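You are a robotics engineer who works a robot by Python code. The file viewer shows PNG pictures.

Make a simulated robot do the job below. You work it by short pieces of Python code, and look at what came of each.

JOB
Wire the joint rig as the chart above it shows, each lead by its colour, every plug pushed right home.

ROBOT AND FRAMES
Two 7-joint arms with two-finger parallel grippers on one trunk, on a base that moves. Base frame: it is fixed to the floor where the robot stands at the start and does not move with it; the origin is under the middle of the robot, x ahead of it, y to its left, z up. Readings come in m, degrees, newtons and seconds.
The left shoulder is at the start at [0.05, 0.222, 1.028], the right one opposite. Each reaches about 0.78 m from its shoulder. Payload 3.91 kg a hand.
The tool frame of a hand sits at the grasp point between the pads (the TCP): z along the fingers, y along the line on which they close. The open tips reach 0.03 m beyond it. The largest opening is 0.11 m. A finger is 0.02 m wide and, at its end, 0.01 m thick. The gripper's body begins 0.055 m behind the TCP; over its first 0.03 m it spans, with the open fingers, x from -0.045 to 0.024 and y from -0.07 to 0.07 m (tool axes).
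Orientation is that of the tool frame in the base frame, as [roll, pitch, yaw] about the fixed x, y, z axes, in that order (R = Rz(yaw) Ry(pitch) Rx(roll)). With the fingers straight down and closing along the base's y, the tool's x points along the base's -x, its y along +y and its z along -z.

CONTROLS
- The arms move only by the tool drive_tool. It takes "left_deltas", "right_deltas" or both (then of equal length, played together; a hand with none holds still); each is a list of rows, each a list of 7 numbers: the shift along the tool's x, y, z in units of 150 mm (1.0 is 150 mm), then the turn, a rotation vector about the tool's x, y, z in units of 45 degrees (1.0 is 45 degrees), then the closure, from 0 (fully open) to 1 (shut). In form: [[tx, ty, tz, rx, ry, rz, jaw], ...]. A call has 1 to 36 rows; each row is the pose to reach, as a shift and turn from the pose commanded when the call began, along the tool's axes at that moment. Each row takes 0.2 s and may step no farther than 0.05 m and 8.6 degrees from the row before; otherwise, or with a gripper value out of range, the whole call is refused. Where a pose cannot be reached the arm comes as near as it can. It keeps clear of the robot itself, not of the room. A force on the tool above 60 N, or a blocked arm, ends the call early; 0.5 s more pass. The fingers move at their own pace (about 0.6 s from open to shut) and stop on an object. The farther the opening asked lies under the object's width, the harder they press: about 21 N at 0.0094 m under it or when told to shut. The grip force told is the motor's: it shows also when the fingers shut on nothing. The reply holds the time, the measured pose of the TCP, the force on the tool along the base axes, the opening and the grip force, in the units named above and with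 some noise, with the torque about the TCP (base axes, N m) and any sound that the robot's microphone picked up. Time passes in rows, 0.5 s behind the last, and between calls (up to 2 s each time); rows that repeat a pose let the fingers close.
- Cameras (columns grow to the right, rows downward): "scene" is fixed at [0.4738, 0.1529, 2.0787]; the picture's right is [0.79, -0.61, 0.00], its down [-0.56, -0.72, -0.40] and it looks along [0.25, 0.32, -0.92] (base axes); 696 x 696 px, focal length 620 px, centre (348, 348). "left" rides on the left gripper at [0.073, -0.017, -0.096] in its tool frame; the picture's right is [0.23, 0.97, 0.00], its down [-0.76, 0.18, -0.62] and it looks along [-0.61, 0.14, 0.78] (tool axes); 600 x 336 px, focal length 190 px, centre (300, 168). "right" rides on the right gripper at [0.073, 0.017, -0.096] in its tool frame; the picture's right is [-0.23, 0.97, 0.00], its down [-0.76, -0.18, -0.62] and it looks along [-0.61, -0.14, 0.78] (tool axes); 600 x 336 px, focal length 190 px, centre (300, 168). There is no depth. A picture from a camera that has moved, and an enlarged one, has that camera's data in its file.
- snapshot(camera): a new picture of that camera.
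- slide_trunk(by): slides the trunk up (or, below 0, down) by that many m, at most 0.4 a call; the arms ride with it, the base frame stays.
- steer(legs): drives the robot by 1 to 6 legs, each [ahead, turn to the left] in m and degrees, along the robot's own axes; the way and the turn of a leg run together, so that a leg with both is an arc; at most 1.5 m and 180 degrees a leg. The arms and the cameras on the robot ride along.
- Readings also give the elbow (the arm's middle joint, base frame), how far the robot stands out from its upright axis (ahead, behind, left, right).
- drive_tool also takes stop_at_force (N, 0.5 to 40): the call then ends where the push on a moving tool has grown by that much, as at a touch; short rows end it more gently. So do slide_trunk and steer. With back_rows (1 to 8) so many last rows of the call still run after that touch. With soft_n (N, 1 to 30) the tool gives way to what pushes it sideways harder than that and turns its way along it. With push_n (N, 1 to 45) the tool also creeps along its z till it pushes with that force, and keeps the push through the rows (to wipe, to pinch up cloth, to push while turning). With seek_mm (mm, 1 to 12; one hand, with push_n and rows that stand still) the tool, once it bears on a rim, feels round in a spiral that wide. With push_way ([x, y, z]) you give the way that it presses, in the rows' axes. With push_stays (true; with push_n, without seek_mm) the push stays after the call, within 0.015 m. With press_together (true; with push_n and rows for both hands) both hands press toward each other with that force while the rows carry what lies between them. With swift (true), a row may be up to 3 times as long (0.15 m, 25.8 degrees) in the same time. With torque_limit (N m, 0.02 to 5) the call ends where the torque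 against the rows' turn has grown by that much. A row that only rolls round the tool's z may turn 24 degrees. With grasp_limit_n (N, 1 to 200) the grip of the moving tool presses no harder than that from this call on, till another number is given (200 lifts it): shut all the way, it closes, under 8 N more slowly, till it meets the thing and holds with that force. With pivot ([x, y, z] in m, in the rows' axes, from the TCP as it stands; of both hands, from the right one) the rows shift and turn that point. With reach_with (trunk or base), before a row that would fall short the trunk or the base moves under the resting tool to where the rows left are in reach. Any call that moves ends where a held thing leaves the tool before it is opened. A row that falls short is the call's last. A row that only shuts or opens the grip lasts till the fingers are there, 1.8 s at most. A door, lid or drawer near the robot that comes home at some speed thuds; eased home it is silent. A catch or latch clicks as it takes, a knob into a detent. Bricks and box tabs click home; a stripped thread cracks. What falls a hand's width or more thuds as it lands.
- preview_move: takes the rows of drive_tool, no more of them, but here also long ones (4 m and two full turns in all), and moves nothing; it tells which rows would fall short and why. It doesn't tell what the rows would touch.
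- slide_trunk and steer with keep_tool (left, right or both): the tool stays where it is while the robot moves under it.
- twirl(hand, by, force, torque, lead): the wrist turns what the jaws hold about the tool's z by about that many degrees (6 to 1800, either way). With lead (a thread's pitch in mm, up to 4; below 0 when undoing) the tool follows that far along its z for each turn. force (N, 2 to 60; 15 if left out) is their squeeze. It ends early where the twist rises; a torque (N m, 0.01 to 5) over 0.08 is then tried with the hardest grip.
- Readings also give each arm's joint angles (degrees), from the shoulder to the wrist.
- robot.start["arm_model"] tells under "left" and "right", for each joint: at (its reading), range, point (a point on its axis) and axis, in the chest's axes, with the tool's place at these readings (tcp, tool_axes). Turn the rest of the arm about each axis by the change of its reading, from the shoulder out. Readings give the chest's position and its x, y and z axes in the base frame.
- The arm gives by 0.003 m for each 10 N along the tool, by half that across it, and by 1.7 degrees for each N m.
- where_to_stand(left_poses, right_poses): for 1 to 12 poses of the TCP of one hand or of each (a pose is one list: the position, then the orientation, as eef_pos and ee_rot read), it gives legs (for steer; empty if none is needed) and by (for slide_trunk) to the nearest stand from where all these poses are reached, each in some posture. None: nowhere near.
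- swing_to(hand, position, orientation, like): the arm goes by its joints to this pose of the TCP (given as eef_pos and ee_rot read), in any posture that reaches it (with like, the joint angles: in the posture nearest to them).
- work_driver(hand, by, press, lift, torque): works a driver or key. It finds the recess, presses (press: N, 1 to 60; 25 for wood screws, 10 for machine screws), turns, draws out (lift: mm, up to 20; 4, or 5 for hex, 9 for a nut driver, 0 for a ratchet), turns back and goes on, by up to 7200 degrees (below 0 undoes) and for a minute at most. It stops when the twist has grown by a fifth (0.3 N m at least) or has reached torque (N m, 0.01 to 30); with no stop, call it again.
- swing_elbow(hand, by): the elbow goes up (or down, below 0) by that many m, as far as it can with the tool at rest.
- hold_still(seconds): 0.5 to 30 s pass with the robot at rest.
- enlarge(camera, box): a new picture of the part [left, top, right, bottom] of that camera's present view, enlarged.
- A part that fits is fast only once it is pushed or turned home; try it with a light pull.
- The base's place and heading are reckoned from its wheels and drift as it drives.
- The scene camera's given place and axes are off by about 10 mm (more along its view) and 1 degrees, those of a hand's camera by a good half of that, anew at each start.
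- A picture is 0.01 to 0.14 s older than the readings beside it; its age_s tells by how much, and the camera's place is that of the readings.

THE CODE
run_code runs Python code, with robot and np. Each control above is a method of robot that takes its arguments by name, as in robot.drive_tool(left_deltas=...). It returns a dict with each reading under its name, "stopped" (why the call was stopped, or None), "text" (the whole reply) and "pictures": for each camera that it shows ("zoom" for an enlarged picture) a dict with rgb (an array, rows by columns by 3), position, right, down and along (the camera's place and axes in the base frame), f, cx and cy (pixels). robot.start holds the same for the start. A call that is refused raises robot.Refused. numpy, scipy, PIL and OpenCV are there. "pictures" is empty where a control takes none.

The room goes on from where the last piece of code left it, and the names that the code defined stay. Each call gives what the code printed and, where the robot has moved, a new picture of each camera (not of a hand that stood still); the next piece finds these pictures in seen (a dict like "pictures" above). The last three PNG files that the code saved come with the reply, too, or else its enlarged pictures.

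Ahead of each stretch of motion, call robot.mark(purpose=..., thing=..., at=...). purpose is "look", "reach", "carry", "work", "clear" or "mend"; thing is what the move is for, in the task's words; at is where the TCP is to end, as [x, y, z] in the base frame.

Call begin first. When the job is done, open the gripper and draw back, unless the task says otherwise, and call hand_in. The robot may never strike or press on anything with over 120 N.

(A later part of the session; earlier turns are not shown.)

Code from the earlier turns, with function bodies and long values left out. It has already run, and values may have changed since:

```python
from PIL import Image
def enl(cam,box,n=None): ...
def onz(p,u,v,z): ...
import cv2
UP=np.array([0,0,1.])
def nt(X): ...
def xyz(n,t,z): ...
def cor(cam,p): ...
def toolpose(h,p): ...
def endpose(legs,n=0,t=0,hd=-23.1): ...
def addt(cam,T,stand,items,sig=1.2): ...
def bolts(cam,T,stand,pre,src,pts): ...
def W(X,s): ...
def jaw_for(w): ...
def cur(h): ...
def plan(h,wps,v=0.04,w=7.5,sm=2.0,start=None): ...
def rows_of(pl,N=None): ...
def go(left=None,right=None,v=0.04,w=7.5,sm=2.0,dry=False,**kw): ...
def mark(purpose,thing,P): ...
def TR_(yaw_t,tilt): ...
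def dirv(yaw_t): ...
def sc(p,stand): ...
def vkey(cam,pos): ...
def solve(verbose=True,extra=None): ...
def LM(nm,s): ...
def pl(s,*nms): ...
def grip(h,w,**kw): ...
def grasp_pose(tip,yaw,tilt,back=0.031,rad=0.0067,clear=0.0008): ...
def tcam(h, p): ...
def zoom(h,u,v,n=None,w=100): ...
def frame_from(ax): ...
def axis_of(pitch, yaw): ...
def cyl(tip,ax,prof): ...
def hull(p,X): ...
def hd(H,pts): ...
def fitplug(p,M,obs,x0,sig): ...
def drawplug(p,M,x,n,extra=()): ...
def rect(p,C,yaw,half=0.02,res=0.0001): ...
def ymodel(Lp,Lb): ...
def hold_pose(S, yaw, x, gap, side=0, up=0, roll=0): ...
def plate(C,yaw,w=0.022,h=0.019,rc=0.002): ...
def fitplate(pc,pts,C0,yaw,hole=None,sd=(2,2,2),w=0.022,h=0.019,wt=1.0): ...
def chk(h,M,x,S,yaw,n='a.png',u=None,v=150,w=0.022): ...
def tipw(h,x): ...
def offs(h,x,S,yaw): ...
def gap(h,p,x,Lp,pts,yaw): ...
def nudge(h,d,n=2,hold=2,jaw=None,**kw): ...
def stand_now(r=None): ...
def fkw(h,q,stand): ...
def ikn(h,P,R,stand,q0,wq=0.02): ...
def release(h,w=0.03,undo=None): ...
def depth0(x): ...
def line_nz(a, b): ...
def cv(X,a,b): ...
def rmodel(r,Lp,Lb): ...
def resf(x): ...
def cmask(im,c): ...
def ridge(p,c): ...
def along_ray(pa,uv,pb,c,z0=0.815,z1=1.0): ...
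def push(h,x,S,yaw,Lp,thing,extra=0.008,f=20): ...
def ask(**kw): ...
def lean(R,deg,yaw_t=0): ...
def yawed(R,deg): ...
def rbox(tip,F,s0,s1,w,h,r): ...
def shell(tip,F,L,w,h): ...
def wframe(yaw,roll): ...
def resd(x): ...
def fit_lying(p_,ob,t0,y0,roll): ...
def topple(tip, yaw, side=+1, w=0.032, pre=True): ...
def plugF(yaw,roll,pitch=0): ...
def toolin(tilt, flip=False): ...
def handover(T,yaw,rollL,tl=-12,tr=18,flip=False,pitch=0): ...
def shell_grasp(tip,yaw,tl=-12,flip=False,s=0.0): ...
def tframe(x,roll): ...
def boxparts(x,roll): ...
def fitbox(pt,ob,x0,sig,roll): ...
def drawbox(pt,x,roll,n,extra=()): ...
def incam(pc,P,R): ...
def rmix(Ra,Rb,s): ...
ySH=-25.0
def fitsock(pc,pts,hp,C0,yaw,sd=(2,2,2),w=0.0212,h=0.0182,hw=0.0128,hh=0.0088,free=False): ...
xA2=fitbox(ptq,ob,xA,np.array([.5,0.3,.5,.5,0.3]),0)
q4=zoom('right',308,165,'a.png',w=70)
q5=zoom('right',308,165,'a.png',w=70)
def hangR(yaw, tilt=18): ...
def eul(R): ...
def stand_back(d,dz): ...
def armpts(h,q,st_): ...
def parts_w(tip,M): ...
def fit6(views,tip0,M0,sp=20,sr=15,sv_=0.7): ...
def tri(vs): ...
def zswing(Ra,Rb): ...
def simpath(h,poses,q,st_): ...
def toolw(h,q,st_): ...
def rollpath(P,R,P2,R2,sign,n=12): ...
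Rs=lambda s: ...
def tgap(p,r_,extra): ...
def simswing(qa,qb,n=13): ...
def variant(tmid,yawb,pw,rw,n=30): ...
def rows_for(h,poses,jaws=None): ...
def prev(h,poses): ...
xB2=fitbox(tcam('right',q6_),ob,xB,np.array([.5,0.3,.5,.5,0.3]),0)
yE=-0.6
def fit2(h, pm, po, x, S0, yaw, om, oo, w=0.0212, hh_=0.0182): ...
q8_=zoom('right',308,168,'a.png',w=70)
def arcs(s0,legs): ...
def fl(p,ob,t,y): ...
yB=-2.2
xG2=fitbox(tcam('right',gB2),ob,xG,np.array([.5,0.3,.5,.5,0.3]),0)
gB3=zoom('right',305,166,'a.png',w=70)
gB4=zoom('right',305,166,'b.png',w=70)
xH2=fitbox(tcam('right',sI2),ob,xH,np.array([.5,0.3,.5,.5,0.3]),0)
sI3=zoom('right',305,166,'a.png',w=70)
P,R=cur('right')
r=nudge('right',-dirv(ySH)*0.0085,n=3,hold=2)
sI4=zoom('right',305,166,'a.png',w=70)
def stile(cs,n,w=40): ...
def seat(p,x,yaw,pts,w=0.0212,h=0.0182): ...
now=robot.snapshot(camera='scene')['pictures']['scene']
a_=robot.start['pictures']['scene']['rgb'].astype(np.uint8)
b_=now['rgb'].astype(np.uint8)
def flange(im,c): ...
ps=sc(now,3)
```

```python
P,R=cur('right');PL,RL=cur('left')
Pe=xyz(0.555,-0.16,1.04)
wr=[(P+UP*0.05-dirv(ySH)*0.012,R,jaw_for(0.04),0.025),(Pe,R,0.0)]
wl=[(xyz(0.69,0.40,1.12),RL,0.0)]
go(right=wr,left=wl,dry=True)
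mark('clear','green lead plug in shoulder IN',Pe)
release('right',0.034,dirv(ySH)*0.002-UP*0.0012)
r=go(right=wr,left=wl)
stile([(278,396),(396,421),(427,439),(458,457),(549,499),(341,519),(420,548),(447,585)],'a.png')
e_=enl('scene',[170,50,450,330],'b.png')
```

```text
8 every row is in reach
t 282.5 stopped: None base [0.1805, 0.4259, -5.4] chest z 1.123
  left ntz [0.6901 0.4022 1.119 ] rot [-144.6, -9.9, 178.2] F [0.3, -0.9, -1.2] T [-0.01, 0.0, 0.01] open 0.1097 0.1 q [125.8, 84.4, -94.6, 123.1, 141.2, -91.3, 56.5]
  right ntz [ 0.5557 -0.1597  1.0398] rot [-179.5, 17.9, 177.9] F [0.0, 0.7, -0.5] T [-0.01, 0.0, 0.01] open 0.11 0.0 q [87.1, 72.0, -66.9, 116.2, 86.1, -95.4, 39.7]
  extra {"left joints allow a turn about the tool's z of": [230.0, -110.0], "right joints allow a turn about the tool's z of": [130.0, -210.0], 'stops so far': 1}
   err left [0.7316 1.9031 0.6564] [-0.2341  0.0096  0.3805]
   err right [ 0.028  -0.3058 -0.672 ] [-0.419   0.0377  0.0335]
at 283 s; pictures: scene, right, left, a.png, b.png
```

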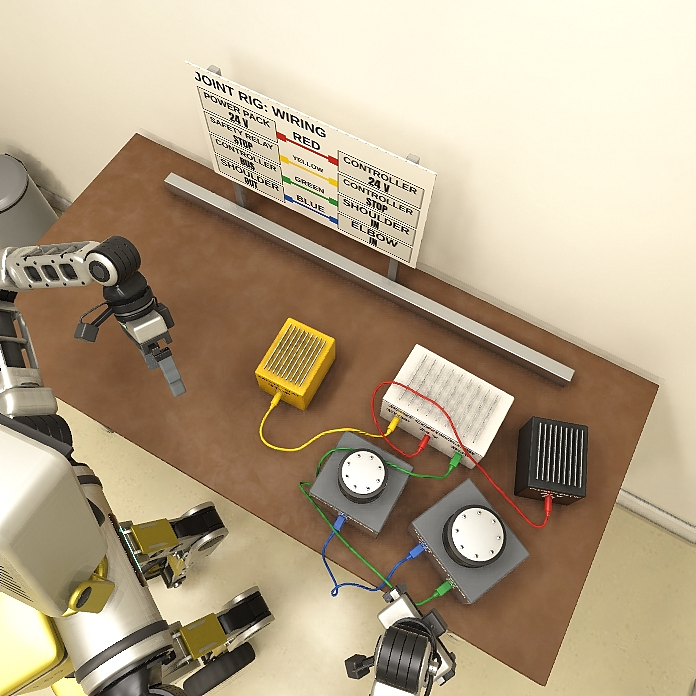

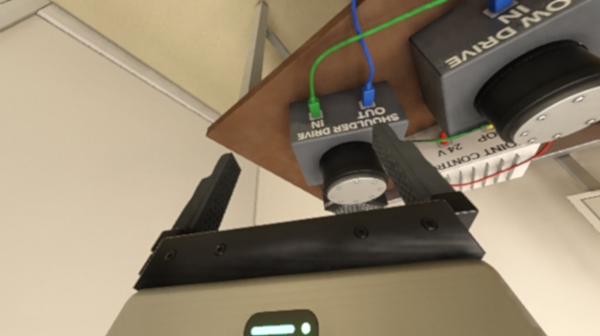

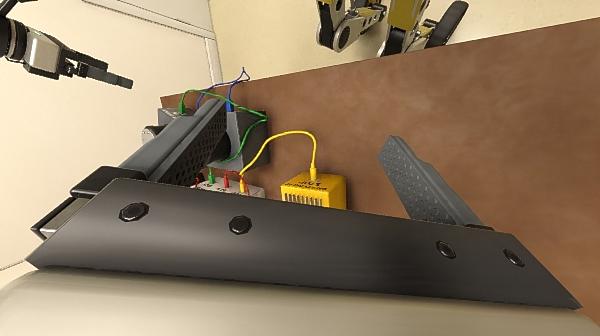

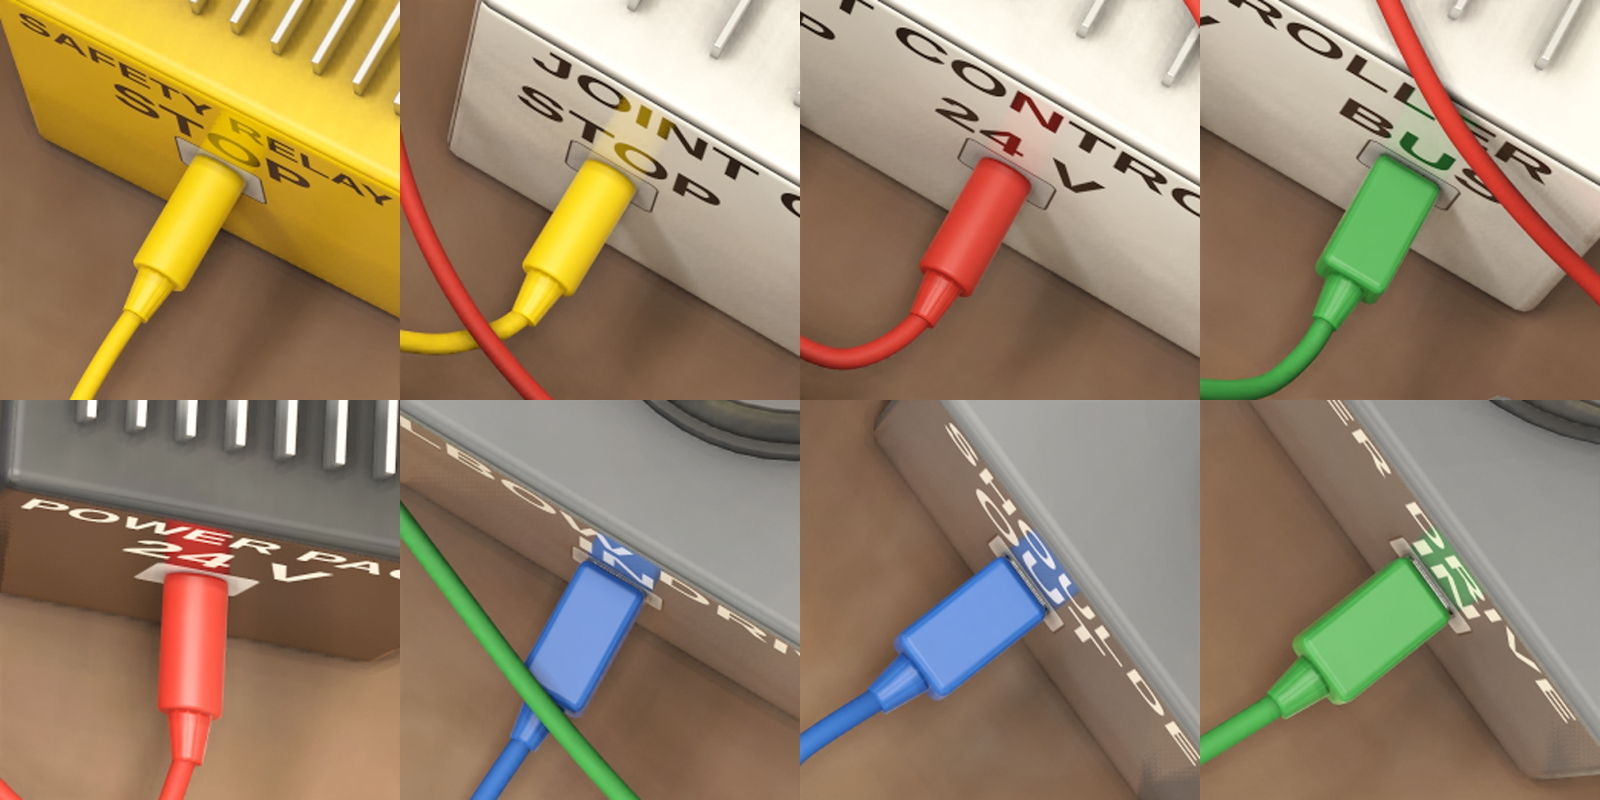

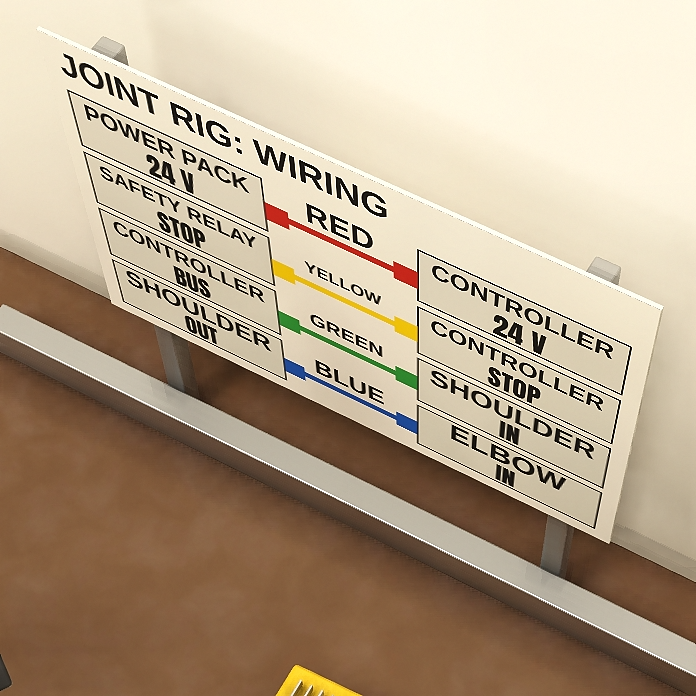

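Request:
hand_in()

```text
Handed in.
```

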